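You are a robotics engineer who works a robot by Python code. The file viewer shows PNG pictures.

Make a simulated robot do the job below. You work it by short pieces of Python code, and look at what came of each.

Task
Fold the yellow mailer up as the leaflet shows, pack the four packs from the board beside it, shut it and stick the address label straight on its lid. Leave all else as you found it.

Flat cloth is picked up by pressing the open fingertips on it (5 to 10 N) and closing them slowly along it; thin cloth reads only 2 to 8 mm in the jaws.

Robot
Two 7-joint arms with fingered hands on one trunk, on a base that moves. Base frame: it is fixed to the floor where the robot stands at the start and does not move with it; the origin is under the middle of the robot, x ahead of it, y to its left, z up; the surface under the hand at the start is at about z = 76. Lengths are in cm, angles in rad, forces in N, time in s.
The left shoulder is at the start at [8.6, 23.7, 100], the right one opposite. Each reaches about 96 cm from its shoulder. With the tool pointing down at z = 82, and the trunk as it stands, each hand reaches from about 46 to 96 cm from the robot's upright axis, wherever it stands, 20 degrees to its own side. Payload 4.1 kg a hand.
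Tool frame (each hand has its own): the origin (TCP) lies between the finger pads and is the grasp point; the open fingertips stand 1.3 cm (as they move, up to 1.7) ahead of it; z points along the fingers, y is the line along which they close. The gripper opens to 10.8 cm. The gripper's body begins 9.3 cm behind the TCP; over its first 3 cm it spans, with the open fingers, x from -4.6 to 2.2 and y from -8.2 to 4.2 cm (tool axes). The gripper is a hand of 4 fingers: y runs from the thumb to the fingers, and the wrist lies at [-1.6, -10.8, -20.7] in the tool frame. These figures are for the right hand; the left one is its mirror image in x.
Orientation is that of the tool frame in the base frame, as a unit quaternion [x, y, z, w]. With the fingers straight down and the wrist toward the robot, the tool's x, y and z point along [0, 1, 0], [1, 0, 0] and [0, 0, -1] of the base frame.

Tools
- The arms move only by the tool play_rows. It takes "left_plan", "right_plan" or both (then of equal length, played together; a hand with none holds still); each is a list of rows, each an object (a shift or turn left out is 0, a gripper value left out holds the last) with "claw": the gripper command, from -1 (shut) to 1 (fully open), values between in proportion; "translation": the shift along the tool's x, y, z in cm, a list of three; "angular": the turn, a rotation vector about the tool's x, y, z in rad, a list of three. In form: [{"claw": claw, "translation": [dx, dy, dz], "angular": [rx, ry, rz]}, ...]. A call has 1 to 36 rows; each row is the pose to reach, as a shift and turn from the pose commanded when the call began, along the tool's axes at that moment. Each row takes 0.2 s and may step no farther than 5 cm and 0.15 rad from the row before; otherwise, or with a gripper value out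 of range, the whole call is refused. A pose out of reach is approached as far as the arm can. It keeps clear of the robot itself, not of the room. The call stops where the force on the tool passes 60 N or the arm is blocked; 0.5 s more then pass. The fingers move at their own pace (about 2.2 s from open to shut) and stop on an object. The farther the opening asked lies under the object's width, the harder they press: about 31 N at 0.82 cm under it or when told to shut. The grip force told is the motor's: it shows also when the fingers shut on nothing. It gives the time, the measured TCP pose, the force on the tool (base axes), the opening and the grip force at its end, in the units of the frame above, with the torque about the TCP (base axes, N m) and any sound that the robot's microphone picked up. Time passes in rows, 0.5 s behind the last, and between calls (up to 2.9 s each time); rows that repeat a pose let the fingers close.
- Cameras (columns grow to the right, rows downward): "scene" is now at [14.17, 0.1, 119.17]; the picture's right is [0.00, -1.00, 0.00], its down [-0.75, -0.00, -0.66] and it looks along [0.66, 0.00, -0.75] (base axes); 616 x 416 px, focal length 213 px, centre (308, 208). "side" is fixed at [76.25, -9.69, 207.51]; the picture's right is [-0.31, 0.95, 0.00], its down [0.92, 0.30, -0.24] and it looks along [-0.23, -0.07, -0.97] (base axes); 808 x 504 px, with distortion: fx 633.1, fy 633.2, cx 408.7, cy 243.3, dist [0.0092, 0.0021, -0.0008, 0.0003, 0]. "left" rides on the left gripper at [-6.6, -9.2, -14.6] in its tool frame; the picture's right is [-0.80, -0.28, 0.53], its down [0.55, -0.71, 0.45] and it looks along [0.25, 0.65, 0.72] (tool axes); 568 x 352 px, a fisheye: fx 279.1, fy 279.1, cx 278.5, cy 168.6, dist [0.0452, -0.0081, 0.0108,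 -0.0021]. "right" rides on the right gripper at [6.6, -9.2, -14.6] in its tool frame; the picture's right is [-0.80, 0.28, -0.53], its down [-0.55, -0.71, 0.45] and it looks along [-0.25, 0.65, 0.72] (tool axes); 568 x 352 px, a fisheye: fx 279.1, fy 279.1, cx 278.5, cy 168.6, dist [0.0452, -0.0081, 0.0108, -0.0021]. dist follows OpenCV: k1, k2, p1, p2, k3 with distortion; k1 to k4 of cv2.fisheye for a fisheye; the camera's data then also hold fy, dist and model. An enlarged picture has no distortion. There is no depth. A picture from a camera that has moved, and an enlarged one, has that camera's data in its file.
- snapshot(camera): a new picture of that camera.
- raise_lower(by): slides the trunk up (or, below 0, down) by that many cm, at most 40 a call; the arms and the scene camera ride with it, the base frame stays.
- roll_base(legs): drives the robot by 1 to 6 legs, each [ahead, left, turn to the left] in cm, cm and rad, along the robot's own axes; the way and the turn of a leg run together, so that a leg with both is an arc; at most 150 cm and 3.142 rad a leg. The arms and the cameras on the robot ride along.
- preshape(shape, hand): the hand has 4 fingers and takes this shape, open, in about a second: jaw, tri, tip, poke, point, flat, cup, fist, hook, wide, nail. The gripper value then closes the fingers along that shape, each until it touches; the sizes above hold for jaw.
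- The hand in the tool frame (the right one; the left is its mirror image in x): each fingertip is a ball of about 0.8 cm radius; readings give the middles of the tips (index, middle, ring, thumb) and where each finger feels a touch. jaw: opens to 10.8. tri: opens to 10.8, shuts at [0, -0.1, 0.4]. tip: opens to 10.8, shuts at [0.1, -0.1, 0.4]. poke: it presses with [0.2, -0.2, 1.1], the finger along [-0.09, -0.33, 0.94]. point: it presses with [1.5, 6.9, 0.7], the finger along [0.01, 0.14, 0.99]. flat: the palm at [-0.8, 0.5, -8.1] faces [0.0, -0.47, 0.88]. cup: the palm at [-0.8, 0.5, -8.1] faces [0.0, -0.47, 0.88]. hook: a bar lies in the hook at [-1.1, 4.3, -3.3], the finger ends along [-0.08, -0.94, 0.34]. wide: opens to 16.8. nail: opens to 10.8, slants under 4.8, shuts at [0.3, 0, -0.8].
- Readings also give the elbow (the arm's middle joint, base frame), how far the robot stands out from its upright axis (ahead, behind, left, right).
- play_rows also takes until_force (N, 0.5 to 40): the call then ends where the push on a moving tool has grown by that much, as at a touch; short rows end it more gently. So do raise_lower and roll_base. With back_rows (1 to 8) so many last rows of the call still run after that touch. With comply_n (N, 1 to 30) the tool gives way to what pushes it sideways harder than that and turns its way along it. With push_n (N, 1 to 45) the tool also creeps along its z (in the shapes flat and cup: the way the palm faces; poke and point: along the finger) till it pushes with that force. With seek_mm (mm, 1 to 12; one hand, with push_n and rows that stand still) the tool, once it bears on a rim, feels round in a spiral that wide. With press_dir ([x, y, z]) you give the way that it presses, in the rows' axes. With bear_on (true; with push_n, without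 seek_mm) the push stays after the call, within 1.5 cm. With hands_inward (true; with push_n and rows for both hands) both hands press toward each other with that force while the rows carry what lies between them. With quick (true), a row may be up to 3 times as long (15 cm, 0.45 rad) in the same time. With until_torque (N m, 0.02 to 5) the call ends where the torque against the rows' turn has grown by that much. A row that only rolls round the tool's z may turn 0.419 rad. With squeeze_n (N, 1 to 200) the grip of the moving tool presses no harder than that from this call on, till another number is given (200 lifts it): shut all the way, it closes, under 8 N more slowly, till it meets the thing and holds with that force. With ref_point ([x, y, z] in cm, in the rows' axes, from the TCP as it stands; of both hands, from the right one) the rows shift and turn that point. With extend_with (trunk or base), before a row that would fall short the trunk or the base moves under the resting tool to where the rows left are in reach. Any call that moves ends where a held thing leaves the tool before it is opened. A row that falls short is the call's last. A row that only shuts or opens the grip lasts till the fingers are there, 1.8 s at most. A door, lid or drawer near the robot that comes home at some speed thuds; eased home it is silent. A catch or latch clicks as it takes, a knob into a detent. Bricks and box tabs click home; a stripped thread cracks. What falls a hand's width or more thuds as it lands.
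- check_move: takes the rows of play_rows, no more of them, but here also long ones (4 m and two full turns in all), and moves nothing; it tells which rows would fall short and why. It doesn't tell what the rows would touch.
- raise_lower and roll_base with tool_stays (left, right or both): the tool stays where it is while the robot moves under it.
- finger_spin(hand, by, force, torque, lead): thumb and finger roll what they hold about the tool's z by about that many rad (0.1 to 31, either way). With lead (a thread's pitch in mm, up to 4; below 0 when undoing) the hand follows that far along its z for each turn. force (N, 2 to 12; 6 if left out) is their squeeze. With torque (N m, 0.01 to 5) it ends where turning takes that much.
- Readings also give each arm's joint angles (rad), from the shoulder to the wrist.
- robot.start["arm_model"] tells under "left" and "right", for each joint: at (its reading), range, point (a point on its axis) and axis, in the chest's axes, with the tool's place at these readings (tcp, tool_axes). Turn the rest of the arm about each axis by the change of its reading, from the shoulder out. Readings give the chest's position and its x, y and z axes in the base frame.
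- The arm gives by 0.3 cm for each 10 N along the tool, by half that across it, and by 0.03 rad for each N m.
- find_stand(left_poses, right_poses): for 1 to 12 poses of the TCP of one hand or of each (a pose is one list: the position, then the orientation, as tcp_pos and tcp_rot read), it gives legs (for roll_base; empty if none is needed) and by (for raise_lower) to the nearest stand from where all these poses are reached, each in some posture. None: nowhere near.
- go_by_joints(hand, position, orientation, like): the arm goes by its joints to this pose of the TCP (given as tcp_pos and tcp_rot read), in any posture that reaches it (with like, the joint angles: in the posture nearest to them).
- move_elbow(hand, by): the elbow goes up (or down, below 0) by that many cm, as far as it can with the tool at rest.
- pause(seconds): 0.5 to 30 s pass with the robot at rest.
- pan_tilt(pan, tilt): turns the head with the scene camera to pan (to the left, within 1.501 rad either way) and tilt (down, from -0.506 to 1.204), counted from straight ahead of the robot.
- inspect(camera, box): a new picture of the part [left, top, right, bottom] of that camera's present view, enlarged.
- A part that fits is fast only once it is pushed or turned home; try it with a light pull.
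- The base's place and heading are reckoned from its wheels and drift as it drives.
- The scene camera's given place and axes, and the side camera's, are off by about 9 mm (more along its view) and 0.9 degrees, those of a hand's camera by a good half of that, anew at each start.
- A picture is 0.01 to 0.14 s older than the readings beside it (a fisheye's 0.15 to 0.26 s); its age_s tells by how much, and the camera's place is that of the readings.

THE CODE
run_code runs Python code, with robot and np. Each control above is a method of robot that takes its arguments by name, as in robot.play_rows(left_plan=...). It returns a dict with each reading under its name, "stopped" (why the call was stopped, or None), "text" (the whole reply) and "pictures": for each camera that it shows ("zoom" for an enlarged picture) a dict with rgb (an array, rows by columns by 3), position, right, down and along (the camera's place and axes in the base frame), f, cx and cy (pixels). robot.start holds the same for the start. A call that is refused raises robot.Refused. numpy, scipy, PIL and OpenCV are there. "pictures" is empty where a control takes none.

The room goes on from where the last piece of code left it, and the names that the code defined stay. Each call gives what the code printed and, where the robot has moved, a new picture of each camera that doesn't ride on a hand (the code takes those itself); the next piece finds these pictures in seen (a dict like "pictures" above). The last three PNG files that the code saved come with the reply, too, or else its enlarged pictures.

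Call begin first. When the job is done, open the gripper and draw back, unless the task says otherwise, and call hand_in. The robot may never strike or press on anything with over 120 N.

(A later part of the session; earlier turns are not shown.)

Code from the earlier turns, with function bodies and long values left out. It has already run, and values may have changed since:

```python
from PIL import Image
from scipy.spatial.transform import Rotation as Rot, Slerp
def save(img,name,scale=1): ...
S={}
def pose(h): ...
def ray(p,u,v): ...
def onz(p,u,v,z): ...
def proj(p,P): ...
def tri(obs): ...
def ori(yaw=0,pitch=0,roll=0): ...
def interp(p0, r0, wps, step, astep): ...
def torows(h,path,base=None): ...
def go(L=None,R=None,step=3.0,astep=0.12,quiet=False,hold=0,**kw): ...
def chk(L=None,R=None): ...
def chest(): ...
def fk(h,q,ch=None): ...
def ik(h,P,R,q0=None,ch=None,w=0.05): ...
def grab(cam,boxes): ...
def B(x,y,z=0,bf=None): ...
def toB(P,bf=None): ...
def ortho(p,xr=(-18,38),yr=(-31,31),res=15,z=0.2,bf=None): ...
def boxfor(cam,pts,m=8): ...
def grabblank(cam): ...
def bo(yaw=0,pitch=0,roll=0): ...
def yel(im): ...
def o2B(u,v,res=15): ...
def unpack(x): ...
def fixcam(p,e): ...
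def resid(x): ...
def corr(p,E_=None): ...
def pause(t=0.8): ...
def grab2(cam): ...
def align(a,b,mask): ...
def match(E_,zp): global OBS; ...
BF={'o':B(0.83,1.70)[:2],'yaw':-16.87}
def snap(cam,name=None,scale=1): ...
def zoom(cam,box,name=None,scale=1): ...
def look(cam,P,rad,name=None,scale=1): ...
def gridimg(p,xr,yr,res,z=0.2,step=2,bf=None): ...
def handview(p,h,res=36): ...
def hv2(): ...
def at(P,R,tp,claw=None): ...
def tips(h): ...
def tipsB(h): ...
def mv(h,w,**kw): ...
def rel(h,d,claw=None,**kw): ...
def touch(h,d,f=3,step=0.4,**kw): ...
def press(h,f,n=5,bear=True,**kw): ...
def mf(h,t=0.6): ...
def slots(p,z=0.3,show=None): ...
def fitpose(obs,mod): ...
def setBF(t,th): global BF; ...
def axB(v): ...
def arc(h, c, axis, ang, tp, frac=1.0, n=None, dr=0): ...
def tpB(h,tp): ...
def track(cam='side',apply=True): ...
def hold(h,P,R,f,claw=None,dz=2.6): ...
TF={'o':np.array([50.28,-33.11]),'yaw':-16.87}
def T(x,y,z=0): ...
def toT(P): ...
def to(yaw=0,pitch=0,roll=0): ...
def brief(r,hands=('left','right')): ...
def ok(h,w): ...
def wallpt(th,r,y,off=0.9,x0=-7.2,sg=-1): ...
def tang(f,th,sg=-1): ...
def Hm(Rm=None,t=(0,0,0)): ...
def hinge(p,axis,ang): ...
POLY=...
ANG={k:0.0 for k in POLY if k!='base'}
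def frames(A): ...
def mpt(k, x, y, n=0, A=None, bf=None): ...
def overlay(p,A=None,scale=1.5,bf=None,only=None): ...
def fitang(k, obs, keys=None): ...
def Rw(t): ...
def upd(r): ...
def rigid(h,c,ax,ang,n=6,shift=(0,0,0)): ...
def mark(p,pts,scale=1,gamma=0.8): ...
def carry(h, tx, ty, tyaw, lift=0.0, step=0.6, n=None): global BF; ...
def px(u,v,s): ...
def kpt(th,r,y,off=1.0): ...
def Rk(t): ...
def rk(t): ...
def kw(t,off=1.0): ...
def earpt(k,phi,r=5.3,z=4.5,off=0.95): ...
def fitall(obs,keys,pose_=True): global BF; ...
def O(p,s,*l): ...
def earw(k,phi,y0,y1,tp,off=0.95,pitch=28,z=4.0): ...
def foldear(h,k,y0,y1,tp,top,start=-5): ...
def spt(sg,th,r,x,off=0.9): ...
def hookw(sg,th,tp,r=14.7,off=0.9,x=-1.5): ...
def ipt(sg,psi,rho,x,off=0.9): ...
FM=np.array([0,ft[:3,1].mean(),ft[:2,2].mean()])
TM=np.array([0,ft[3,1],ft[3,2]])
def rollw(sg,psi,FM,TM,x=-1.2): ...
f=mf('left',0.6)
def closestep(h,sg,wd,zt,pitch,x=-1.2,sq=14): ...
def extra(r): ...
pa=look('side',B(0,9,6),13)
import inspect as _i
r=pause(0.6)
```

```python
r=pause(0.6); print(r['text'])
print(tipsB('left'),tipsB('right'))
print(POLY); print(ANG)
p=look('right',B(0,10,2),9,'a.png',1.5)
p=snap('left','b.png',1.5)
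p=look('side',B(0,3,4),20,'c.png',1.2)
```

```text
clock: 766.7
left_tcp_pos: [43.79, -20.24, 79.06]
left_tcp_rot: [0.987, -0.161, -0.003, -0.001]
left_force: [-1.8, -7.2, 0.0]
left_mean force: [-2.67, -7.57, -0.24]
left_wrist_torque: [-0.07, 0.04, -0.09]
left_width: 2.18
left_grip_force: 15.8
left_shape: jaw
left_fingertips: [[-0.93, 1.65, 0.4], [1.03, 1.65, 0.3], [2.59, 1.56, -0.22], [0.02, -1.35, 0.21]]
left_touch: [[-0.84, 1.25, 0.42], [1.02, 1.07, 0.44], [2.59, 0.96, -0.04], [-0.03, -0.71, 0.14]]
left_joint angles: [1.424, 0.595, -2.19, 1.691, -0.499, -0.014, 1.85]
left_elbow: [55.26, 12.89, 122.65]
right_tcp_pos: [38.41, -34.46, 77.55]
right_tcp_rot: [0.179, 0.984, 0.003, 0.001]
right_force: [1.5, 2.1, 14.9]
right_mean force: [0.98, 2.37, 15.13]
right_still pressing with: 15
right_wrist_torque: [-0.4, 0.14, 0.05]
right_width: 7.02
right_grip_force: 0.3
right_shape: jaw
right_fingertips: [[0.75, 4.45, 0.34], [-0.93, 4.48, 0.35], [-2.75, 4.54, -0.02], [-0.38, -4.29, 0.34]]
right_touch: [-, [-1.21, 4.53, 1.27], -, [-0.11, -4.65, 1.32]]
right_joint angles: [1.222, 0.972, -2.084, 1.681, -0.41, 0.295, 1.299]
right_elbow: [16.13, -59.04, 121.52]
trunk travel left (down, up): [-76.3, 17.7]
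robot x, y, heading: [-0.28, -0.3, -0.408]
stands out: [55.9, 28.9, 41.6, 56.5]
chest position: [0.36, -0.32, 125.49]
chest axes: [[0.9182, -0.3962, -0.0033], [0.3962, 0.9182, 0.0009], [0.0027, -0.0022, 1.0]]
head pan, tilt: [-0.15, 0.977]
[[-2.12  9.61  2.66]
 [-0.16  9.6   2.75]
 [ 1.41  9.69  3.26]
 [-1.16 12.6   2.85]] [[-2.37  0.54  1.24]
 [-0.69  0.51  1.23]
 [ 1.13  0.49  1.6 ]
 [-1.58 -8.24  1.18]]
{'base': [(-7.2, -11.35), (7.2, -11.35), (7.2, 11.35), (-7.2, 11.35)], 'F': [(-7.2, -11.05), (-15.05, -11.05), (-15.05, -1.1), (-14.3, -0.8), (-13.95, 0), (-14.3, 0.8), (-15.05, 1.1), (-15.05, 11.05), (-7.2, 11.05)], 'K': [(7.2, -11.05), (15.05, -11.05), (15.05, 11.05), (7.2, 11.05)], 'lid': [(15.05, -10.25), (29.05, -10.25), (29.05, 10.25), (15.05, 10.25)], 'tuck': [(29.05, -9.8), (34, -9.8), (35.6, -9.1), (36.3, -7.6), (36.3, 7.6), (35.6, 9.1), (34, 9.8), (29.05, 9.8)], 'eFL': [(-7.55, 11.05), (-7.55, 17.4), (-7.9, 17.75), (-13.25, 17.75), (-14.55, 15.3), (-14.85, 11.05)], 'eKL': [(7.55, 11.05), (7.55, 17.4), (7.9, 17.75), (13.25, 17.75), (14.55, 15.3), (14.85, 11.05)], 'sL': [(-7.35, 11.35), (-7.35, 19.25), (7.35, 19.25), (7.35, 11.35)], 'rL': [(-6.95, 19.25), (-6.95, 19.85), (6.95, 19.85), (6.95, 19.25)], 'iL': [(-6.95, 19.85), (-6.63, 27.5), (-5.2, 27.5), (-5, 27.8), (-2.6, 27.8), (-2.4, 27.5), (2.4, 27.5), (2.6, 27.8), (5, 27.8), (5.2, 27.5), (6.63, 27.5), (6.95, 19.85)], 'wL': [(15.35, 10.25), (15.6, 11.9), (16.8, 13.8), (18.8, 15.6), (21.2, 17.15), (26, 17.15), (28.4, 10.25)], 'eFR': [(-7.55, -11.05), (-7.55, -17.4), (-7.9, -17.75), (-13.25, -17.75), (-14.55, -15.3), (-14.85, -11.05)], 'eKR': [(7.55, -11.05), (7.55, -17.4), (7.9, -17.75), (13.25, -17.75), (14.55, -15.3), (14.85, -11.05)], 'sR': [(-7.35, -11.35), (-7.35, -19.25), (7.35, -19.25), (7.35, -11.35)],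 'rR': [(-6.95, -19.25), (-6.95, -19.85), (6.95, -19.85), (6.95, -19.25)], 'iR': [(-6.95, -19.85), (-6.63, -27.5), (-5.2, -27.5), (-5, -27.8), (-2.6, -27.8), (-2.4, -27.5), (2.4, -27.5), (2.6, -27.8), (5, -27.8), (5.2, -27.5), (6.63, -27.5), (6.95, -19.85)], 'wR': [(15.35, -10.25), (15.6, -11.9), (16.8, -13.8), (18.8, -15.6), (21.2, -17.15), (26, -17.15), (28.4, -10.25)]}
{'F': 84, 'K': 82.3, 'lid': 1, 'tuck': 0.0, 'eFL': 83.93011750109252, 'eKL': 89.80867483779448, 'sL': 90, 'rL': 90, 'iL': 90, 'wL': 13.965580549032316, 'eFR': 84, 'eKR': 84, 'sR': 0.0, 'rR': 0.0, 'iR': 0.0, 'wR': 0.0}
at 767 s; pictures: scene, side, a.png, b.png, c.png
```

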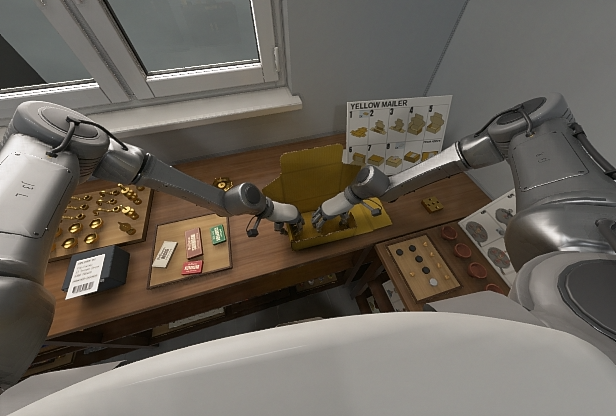

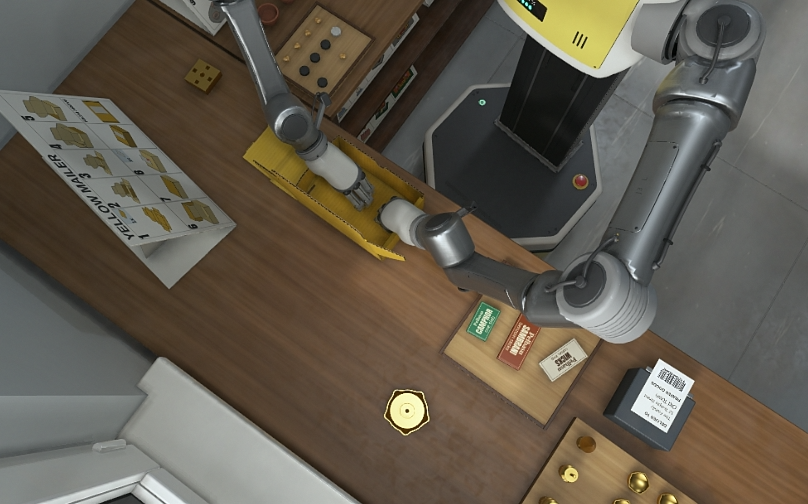

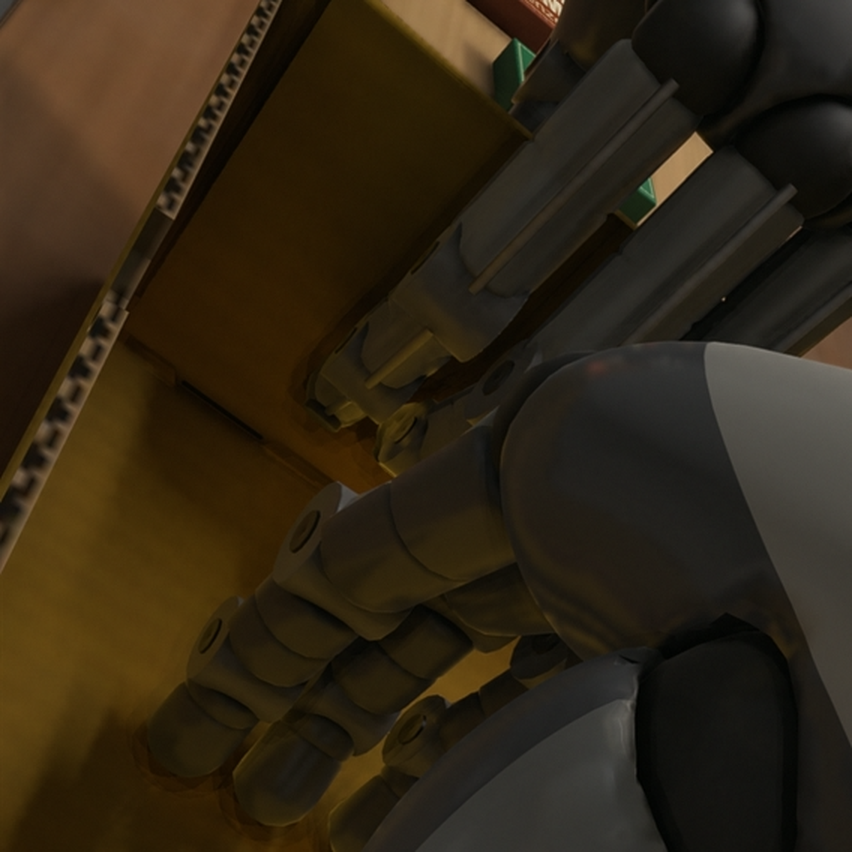

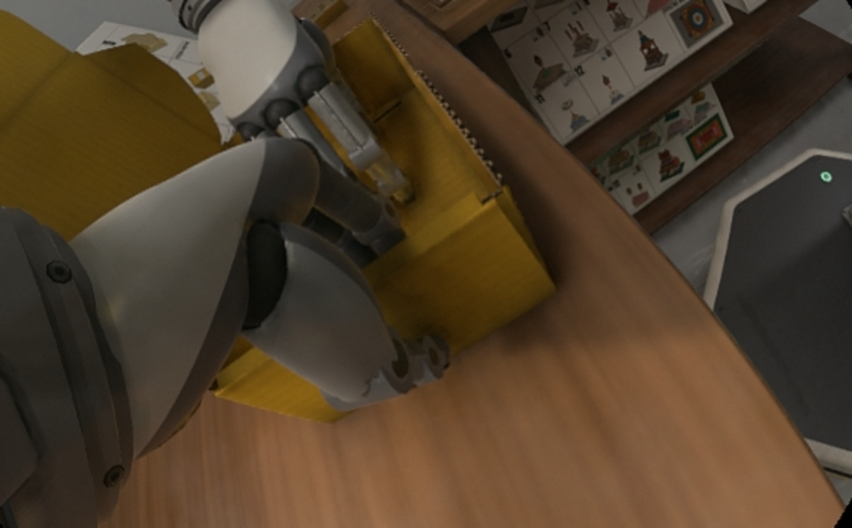

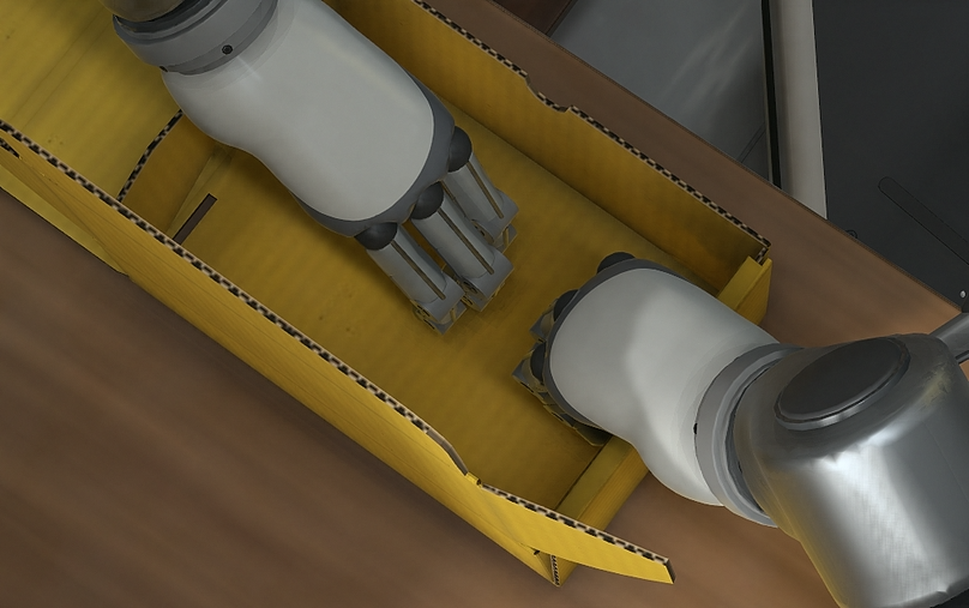

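```python
def sq(h,n,claw=-1,rows=4):
    r=upd(robot.play_rows(**{h+'_plan':[{'claw':claw}]*rows},squeeze_n=n))
    print(n,'w',S[h+'_width'],'g',S[h+'_grip_force'],tipsB(h)[[0,1,2,3]][:,1:].ravel(),mf(h),extra(r))
    return r
r=sq('left',22)
```

```text
22 w 1.29 g 22.2 [10.27  2.79 10.36  2.83 10.23  3.14 12.27  2.9 ] [-1.56 -1.7  -0.31] []
at 769 s; pictures: scene, side
```

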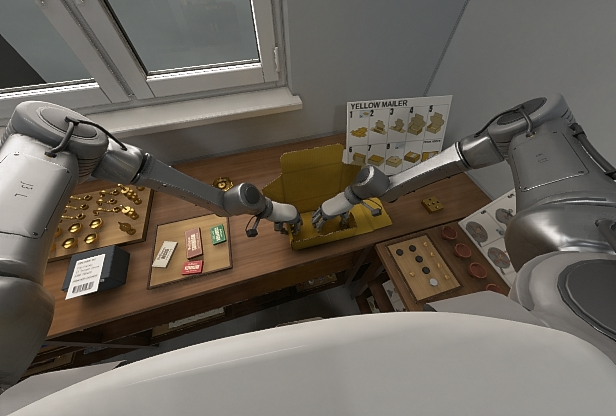

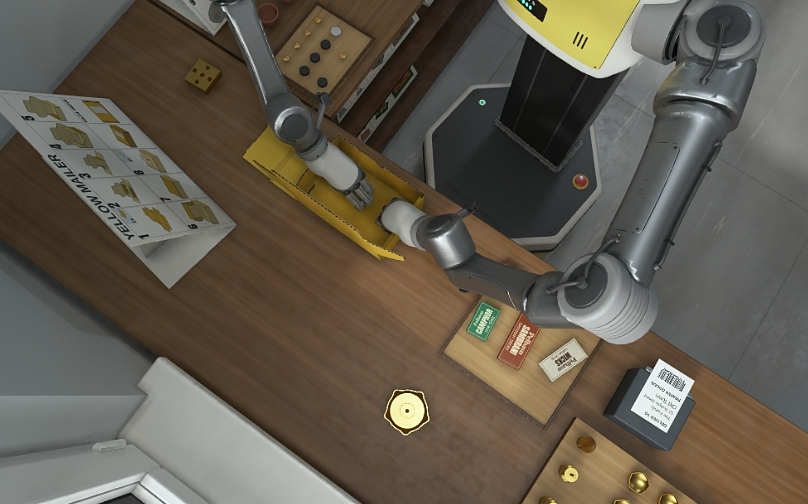

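```python
print(r['text']); print([k for k in r.keys()])
p=look('right',B(-3,10.7,1),5,'a.png',1.2)
```

```text
clock: 768.8
left_tcp_pos: [43.87, -20.11, 79.01]
left_tcp_rot: [0.987, -0.158, -0.004, -0.002]
left_force: [-1.9, -1.7, 0.2]
left_mean force: [-1.18, -2.64, 0.07]
left_wrist_torque: [0.0, 0.0, -0.04]
left_width: 1.29
left_grip_force: 22.2
left_shape: jaw
left_fingertips: [[-0.88, 1.13, 0.22], [0.99, 1.05, 0.17], [2.64, 1.18, -0.16], [-0.06, -0.87, 0.11]]
left_touch: [[-0.9, 0.55, 0.33], [1.01, 0.48, 0.21], [2.65, 0.66, -0.18], [-0.21, -0.47, 0.11]]
left_joint angles: [1.424, 0.599, -2.192, 1.691, -0.499, -0.012, 1.85]
left_elbow: [55.31, 13.07, 123.03]
right_tcp_pos: [38.43, -34.44, 77.55]
right_tcp_rot: [0.18, 0.984, 0.003, 0.002]
right_force: [1.7, 1.2, 14.6]
right_mean force: [0.99, 1.6, 15.03]
right_still pressing with: 15
right_wrist_torque: [-0.32, 0.07, 0.01]
right_width: 7.02
right_grip_force: 0.3
right_shape: jaw
right_fingertips: [[0.75, 4.45, 0.34], [-0.93, 4.48, 0.35], [-2.75, 4.54, -0.02], [-0.38, -4.29, 0.34]]
right_touch: [[1.28, 4.69, 1.28], [-1.22, 4.37, 1.38], -, [-0.06, -4.76, 1.23]]
right_joint angles: [1.22, 0.974, -2.082, 1.681, -0.41, 0.295, 1.297]
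right_elbow: [16.39, -59.07, 121.75]
left joints allow a turn about the tool's z of: [5.411, -2.618]
trunk travel left (down, up): [-76.3, 17.7]
robot x, y, heading: [-0.28, -0.3, -0.408]
stands out: [55.9, 28.9, 41.8, 56.5]
chest position: [0.4, -0.25, 125.49]
chest axes: [[0.9182, -0.3962, -0.0034], [0.3962, 0.9182, 0.0003], [0.003, -0.0016, 1.0]]
head pan, tilt: [-0.15, 0.977]
['stopped', 'text', 'clock', 'left_tcp_pos', 'left_tcp_rot', 'left_force', 'left_mean force', 'left_wrist_torque', 'left_width', 'left_grip_force', 'left_shape', 'left_fingertips', 'left_touch', 'left_joint angles', 'left_elbow', 'right_tcp_pos', 'right_tcp_rot', 'right_force', 'right_mean force', 'right_still pressing with', 'right_wrist_torque', 'right_width', 'right_grip_force', 'right_shape', 'right_fingertips', 'right_touch', 'right_joint angles', 'right_elbow', "left joints allow a turn about the tool's z of", 'trunk travel left (down, up)', 'robot x, y, heading', 'stands out', 'chest position', 'chest axes', 'head pan, tilt', 'pictures']
at 769 s; pictures: a.png
```

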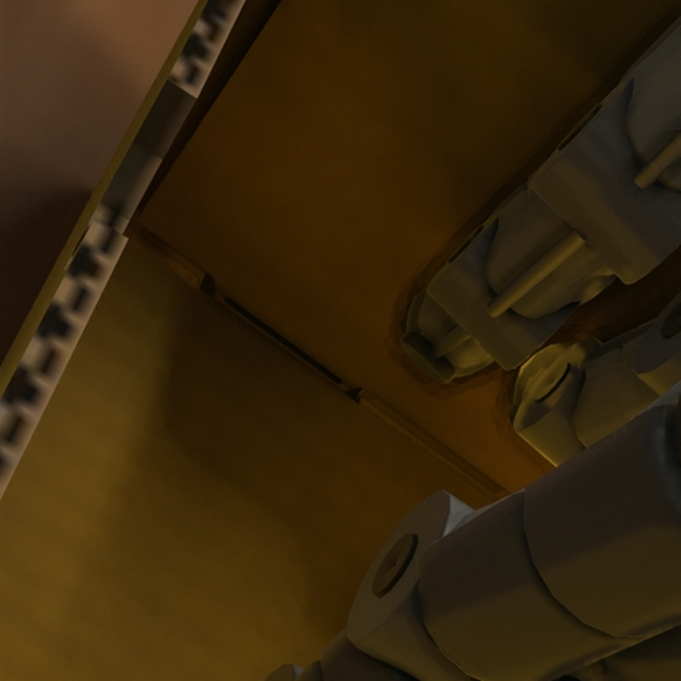

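```python
P,R=pose('left')
r=upd(robot.play_rows(left_plan=[{'claw':3.0/5.4-1}]*5)); print(extra(r), S['left_width'],S['left_touch'],mf('left'))
print(tipsB('left'))
p=look('right',B(-3,10.7,1),5,'a.png',1.2)
p=look('side',B(0,8,4),12,'c.png',1.2)
```

```text
[] 2.98 None [0.08 0.32 0.18]
[[-2.11  9.12  2.82]
 [-0.32  9.25  2.78]
 [ 1.53  9.17  3.23]
 [-1.16 13.93  2.88]]
at 772 s; pictures: scene, side, a.png, c.png
```

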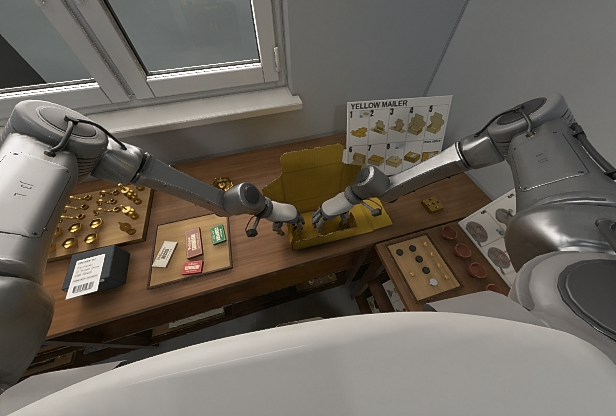

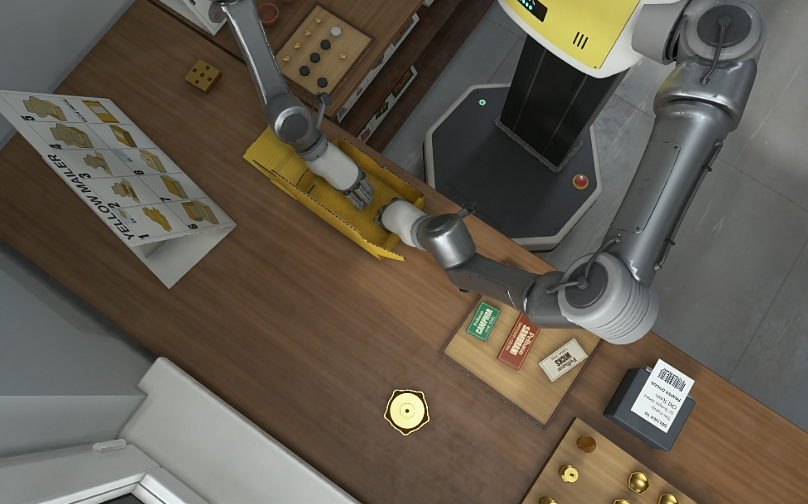

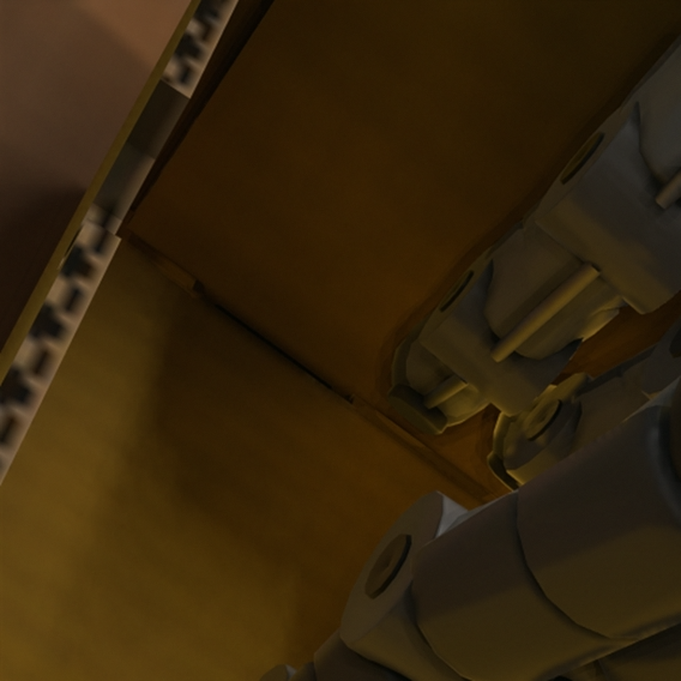

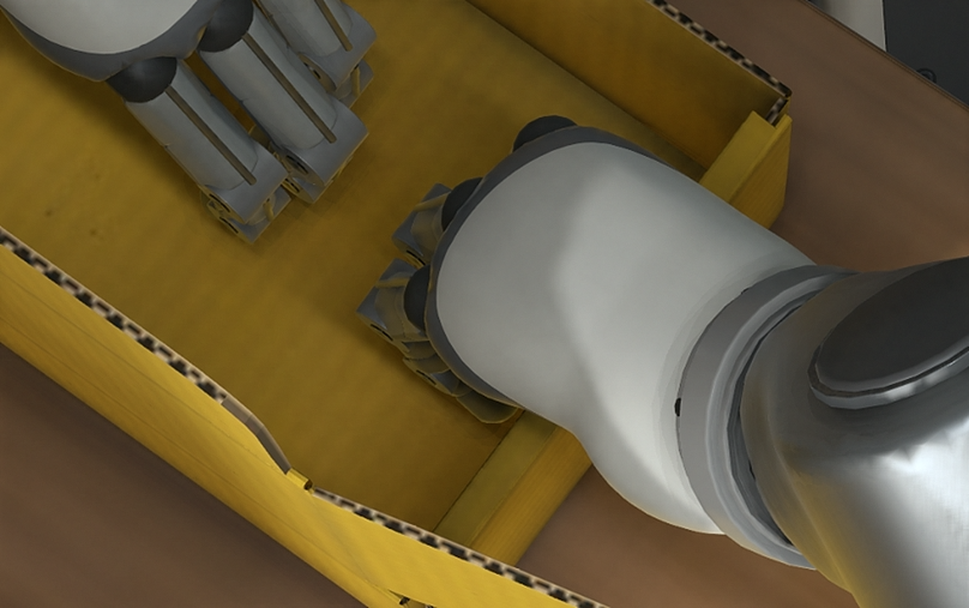

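```python
rel('left',(0,0,9),step=1.0)
rel('left',(-2,6,5),step=1.5)
pause(0.6)
p=look('right',B(0,10.7,3),8,'a.png',1.2)
p=look('side',B(0,6,4),14,'c.png',1.2)
track(apply=False)
p=look('scene',B(0,0,4),20,'b.png',1.2)
```

```text
t=774.8 stopped=None
 left B[-1.09 11.46 12.2 ] F [ 0.5 -0.5  0.5] w 2.98 g 0.1 el [ 56.  13. 132.]
t=776.5 stopped=None
 left B[-3.24 17.58 17.17] F [0.1 0.  0.1] w 2.97 g 0.1 el [ 55.  20. 137.]
slots []
at 777 s; pictures: scene, side, a.png, c.png, b.png
```

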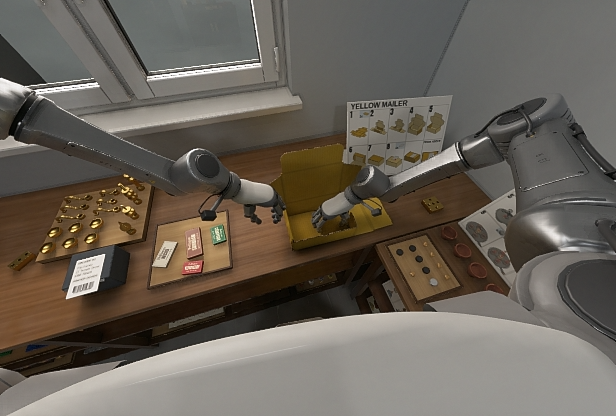

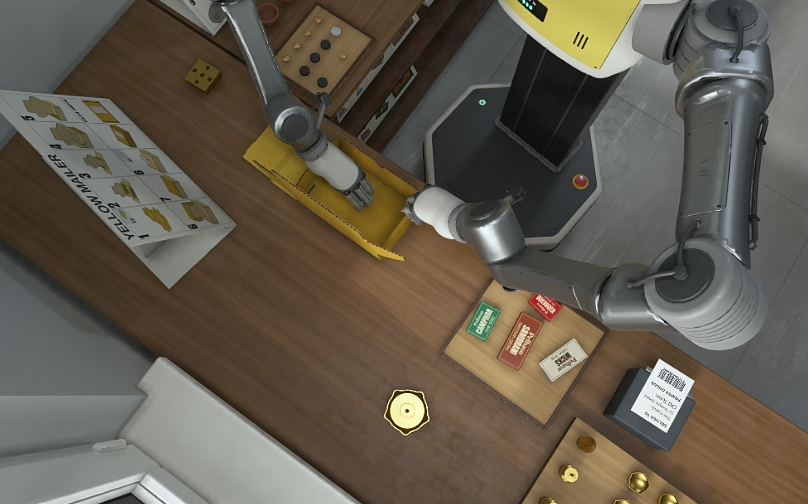

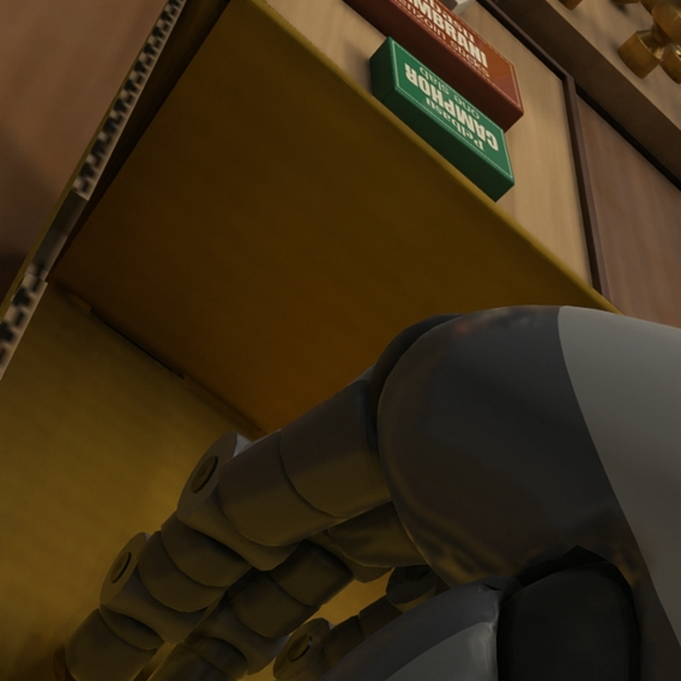

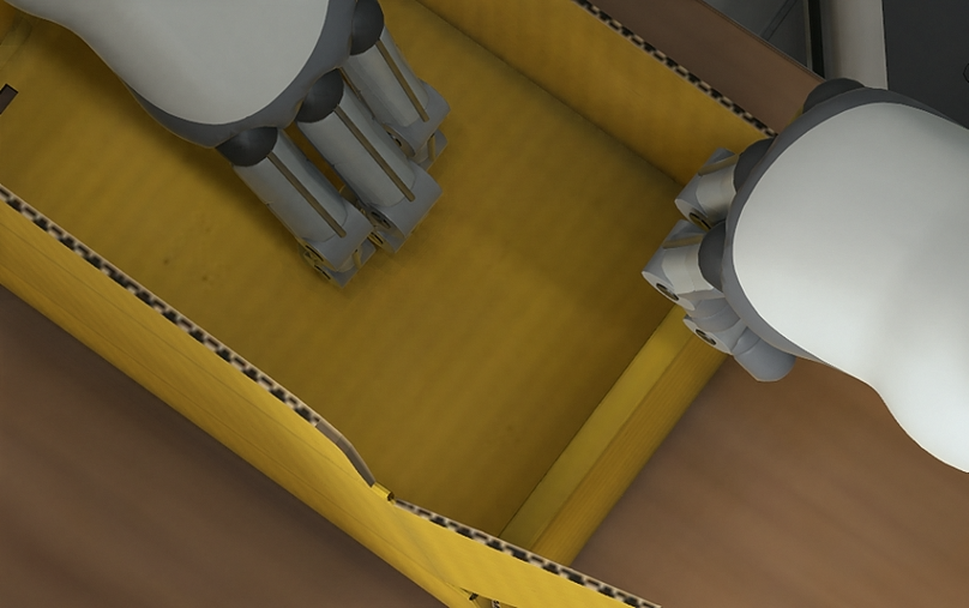

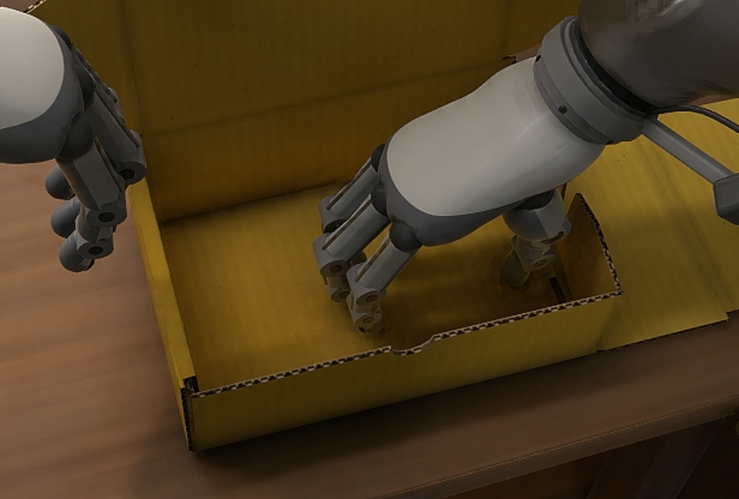

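```python
_upd0=upd
def upd(r):
    e=extra(r)
    if e: print('  >>',e)
    return _upd0(r)
rel('right',(0,0,1.5),step=0.4)
rel('right',(0,0,12),step=1.2)
rel('right',(-4,-8,3),step=1.5)
rel('left',(-3,8,0),step=1.5)
pause(0.6)
p=look('side',B(0,-5,4),28)
save(overlay(p,1.5 and None,1.5),'c.png') if False else None
im=overlay(p,scale=1.5); Image.fromarray(im).save('c.png')
p2=look('scene',B(0,-4,6),24); Image.fromarray(overlay(p2,scale=1.5)).save('b.png')
print(slots(p))
```

```text
  >> ['stopped in row 4 (right hand): the held thing left the tool; the commanded pose is now the measured one']
t=778.1 stopped=stopped in row 4 (right hand): the held thing left the tool; the commanded pose is now the measured one
 right B[-1.89 -3.96  1.67] F [ 0.2 -0.1 -0.2] w 7.24 g 0.1 el [ 16. -60. 122.]
t=781.3 stopped=None
 right B[-1.87 -3.85 13.6 ] F [ 1.4 -0.2  0.1] w 7.24 g 0.0 el [ 15. -60. 132.]
t=783.0 stopped=None
 right B[ -5.84 -11.92  16.64] F [0.5 0.  0. ] w 7.24 g 0.2 el [  6. -62. 135.]
t=784.7 stopped=None
 left B[-6.36 25.43 17.  ] F [0.  0.8 0.9] w 2.97 g 0.0 el [ 53.  28. 137.]
[[ -3.7  -10.52]]
at 785 s; pictures: scene, side, c.png, b.png
```

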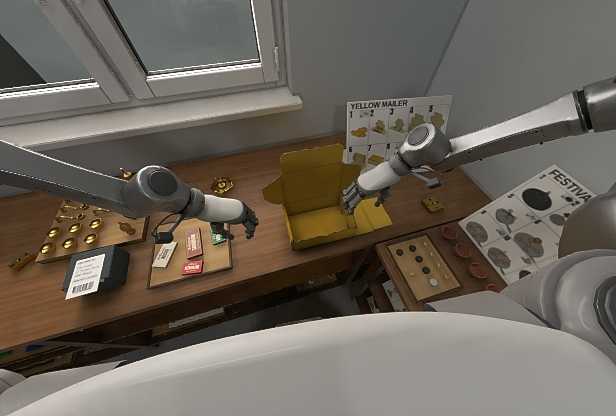

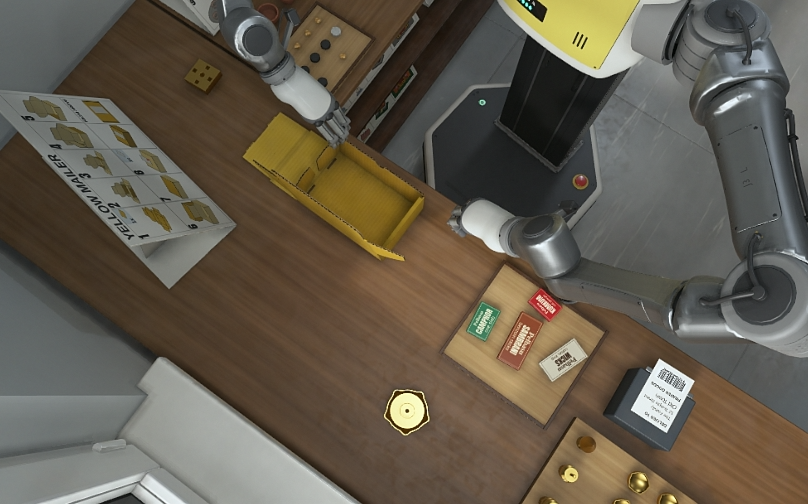

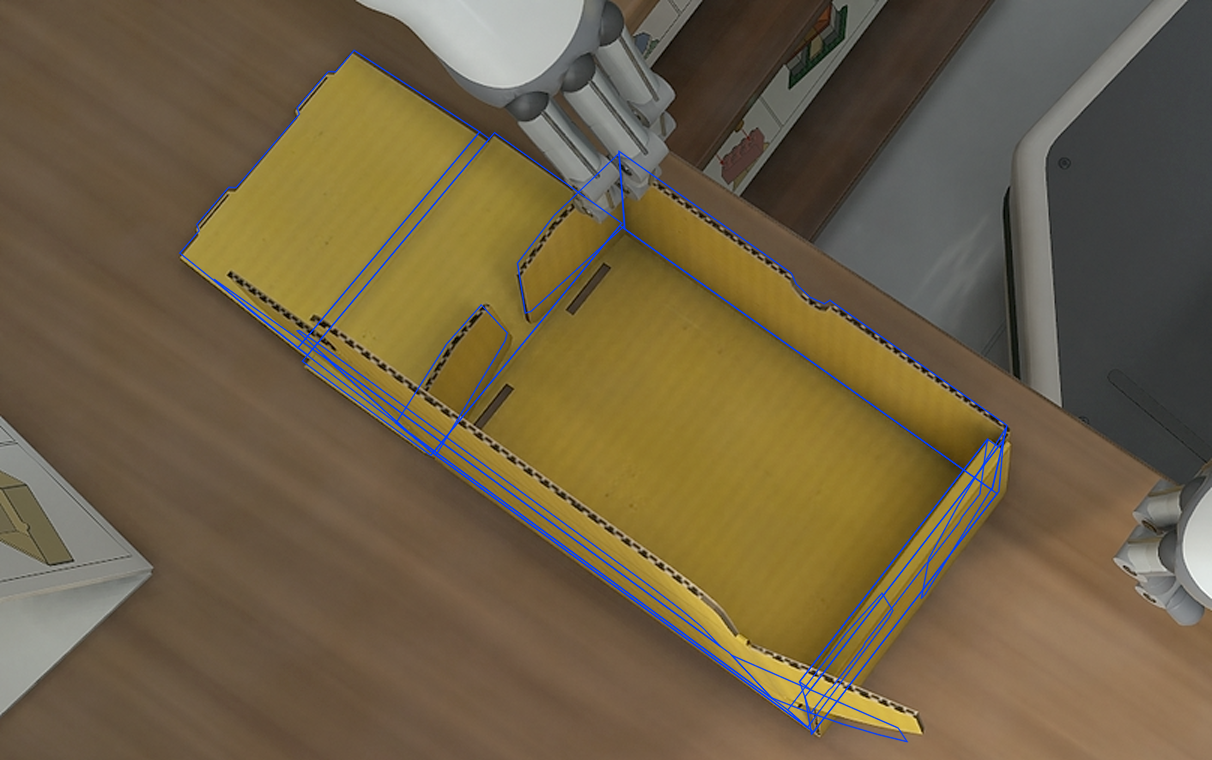

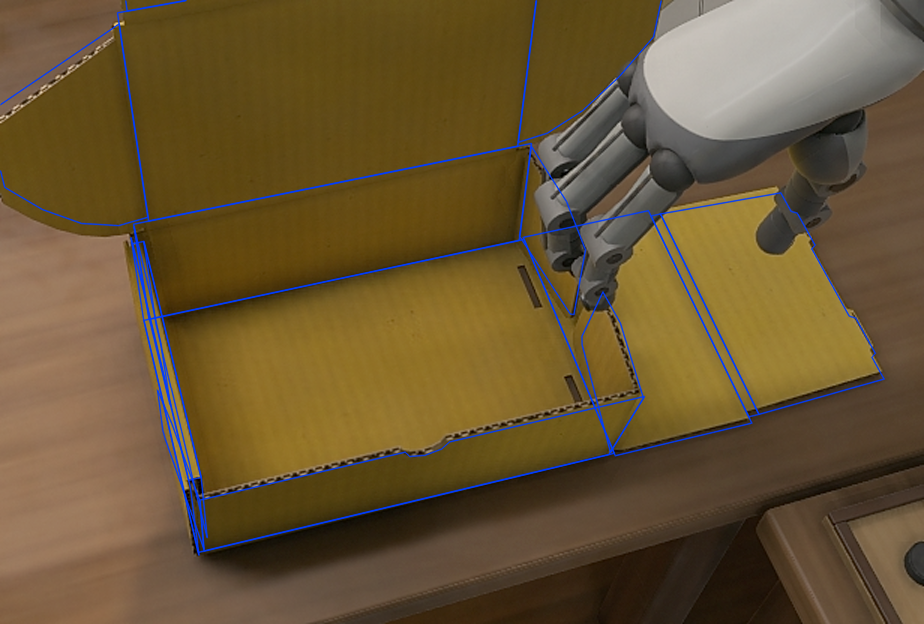

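```python
setBF((0.03,0.17),0); ANG.update(K=84.5,sL=88,F=85)
print(toT(B(0,0)),BF['yaw']-TF['yaw'])
for yaw in(-4,):
    W=[(B(-7.7,4,15),bo(yaw,8)),(B(-7.7,4,6),bo(yaw,8)),(B(-7.7,15,6),bo(yaw,8))]
    print(ok('left',W))
print(S['left_joint angles'],S['right_joint angles'])
print([ (j['range']) for j in robot.start['arm_model']['left']['joints']] if 'joints' in robot.start['arm_model']['left'] else robot.start['arm_model']['left'].keys())
```

```text
[-9.03 -0.68  0.  ] -1.5255854547969747
True
[1.705, 1.089, -2.374, 2.182, -0.559, 0.028, 1.777] [1.543, 1.361, -2.232, 1.974, -0.499, 0.473, 1.384]
dict_keys(['at', 'range', 'point', 'axis', 'slides', 'tcp', 'tool_axes'])
at 785 s; pictures: scene, side
```

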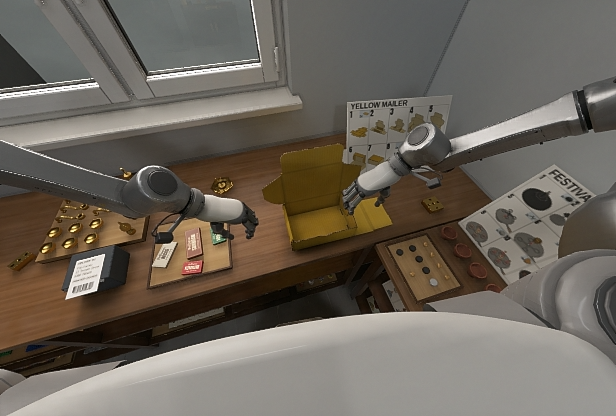

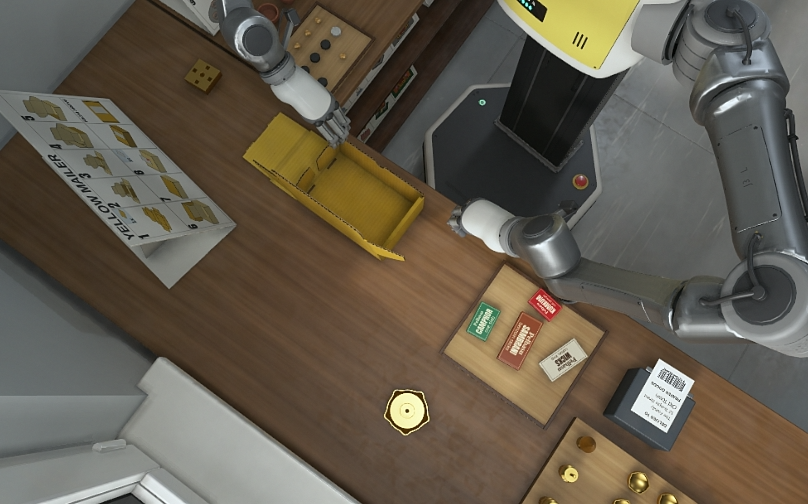

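```python
w=(B(-3,-24,16),bo(88,0))
if ok('right',w): mv('right',w,step=1.5)
mv('left',[(B(-7.7,14,16),bo(-45,5),-0.45),(B(-7.7,4,14),bo(-4,8),-0.45)],step=1.5,astep=0.08)
print(tipsB('left'))
mv('left',(B(-7.7,4,6),bo(-4,8),-0.45),step=0.8,until_force=4)
print(tipsB('left'))
pause(0.6); p=look('side',B(-5,3,5),14,'c.png',1.2)
```

```text
t=787.6 stopped=None
 right B[ -3.05 -23.94  15.97] F [-0.4  0.3  0.7] w 7.24 g 0.0 el [  2. -63. 134.]
t=792.3 stopped=None
 left B[-7.58  4.01 14.05] F [ 1.1 -0.3 -0.5] w 2.97 g 0.1 el [ 50.  -3. 125.]
[[-5.3   2.95 14.02]
 [-5.28  4.74 13.98]
 [-5.14  6.58 14.44]
 [-9.98  4.25 13.4 ]]
t=796.1 stopped=None
 left B[-7.7   4.04  6.01] F [ 1.1 -0.1  1. ] w 2.97 g 0.1 el [ 49.  -2. 116.]
[[ -5.41   2.97   5.98]
 [ -5.4    4.76   5.94]
 [ -5.25   6.61   6.4 ]
 [-10.09   4.28   5.36]]
at 797 s; pictures: scene, side, c.png
```

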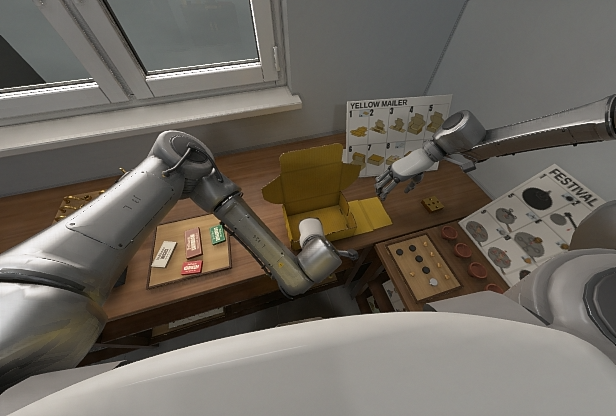

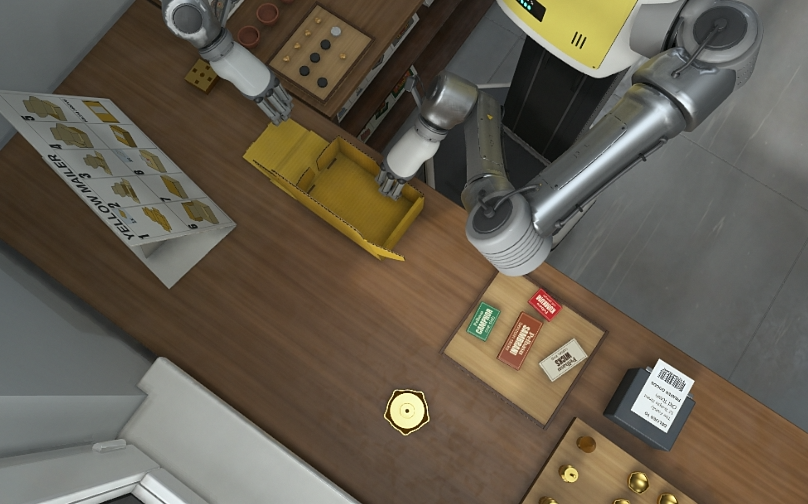

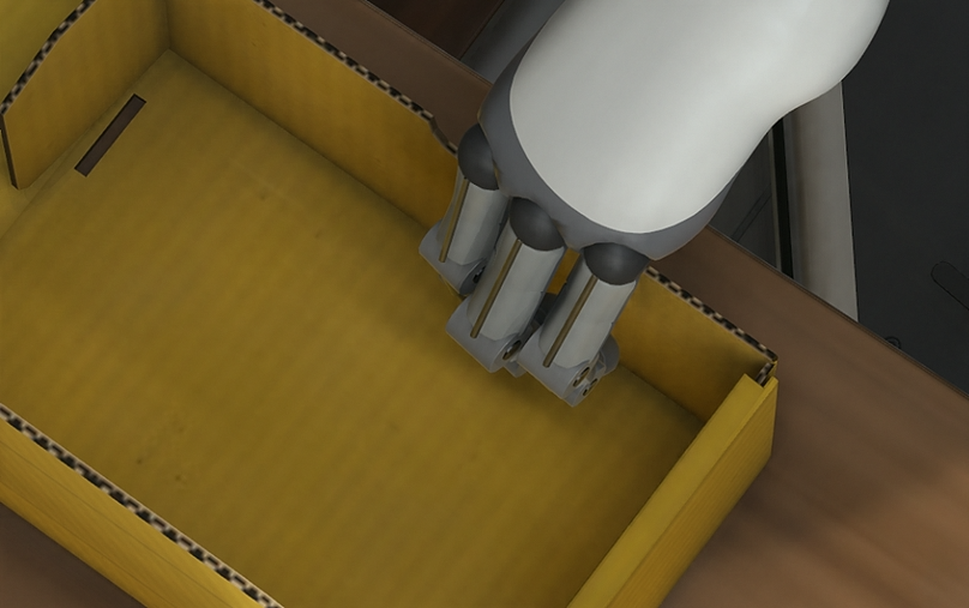

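```python
r=upd(robot.play_rows(left_plan=[{'claw':-1}]*6,squeeze_n=14)); brief(r,('left',))
pause(0.6); print(tipsB('left'))
p=look('side',B(0,-5,4),28); Image.fromarray(overlay(p,scale=1.5)).save('c.png')
print(slots(p))
```

```text
t=799.4 stopped=None
 left B[-7.7   4.04  6.01] F [-0.6  0.3  0.1] w 0.00 g 14.4 el [ 49.  -1. 116.] touch [[-1.04, 0.1, 0.38], [1.0, -0.08, 0.32], [2.66, -0.21, -0.02], [-0.16, -0.18, 0.28]]
[[-7.1   3.06  5.71]
 [-7.09  5.02  5.67]
 [-7.05  6.66  6.03]
 [-8.43  3.98  5.58]]
[[ -3.87 -10.69]]
at 800 s; pictures: scene, side, c.png
```

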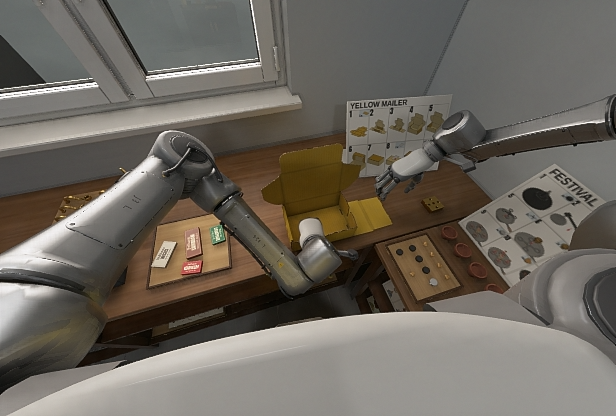

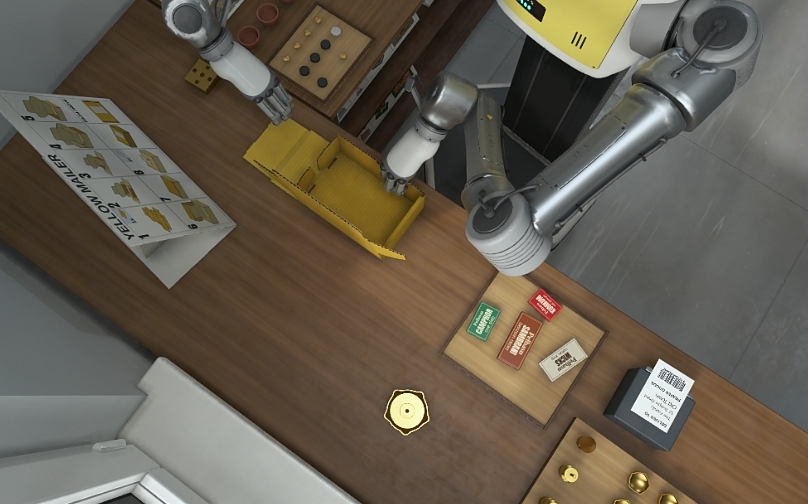

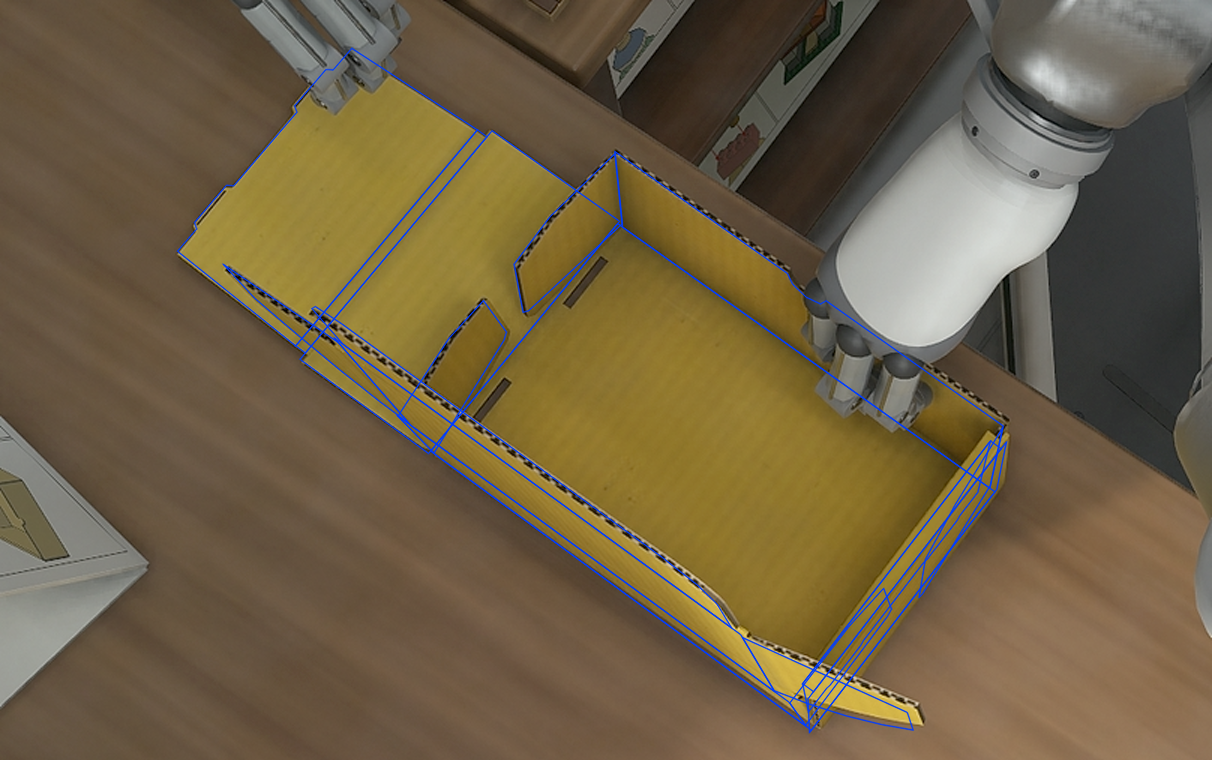

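```python
P,R=pose('left')
d=T(-6.5,10)-B(0,0)
print(ok('left',(P+d,Rot.from_euler('z',1.5,degrees=True)*R)))
r=carry('left',-6.5,10,0,lift=0.3,step=0.5)
pause(0.6)
p=look('side',B(0,-5,4),28); Image.fromarray(overlay(p,scale=1.5)).save('c.png')
print(slots(p))
```

```text
True
  >> ['heard: click, click']
t=805.1 stopped=None
 left B[-5.65 14.49  6.15] F [1.3 0.2 0.6] w 0.00 g 14.1 el [ 53.   9. 116.] touch [[-0.97, 0.1, 0.41], [0.92, -0.11, 0.3], [2.68, -0.19, -0.02], [-0.03, -0.27, 0.33]]
  | heard: click, click
[[ -3.89 -10.69]]
at 806 s; pictures: scene, side, c.png
```

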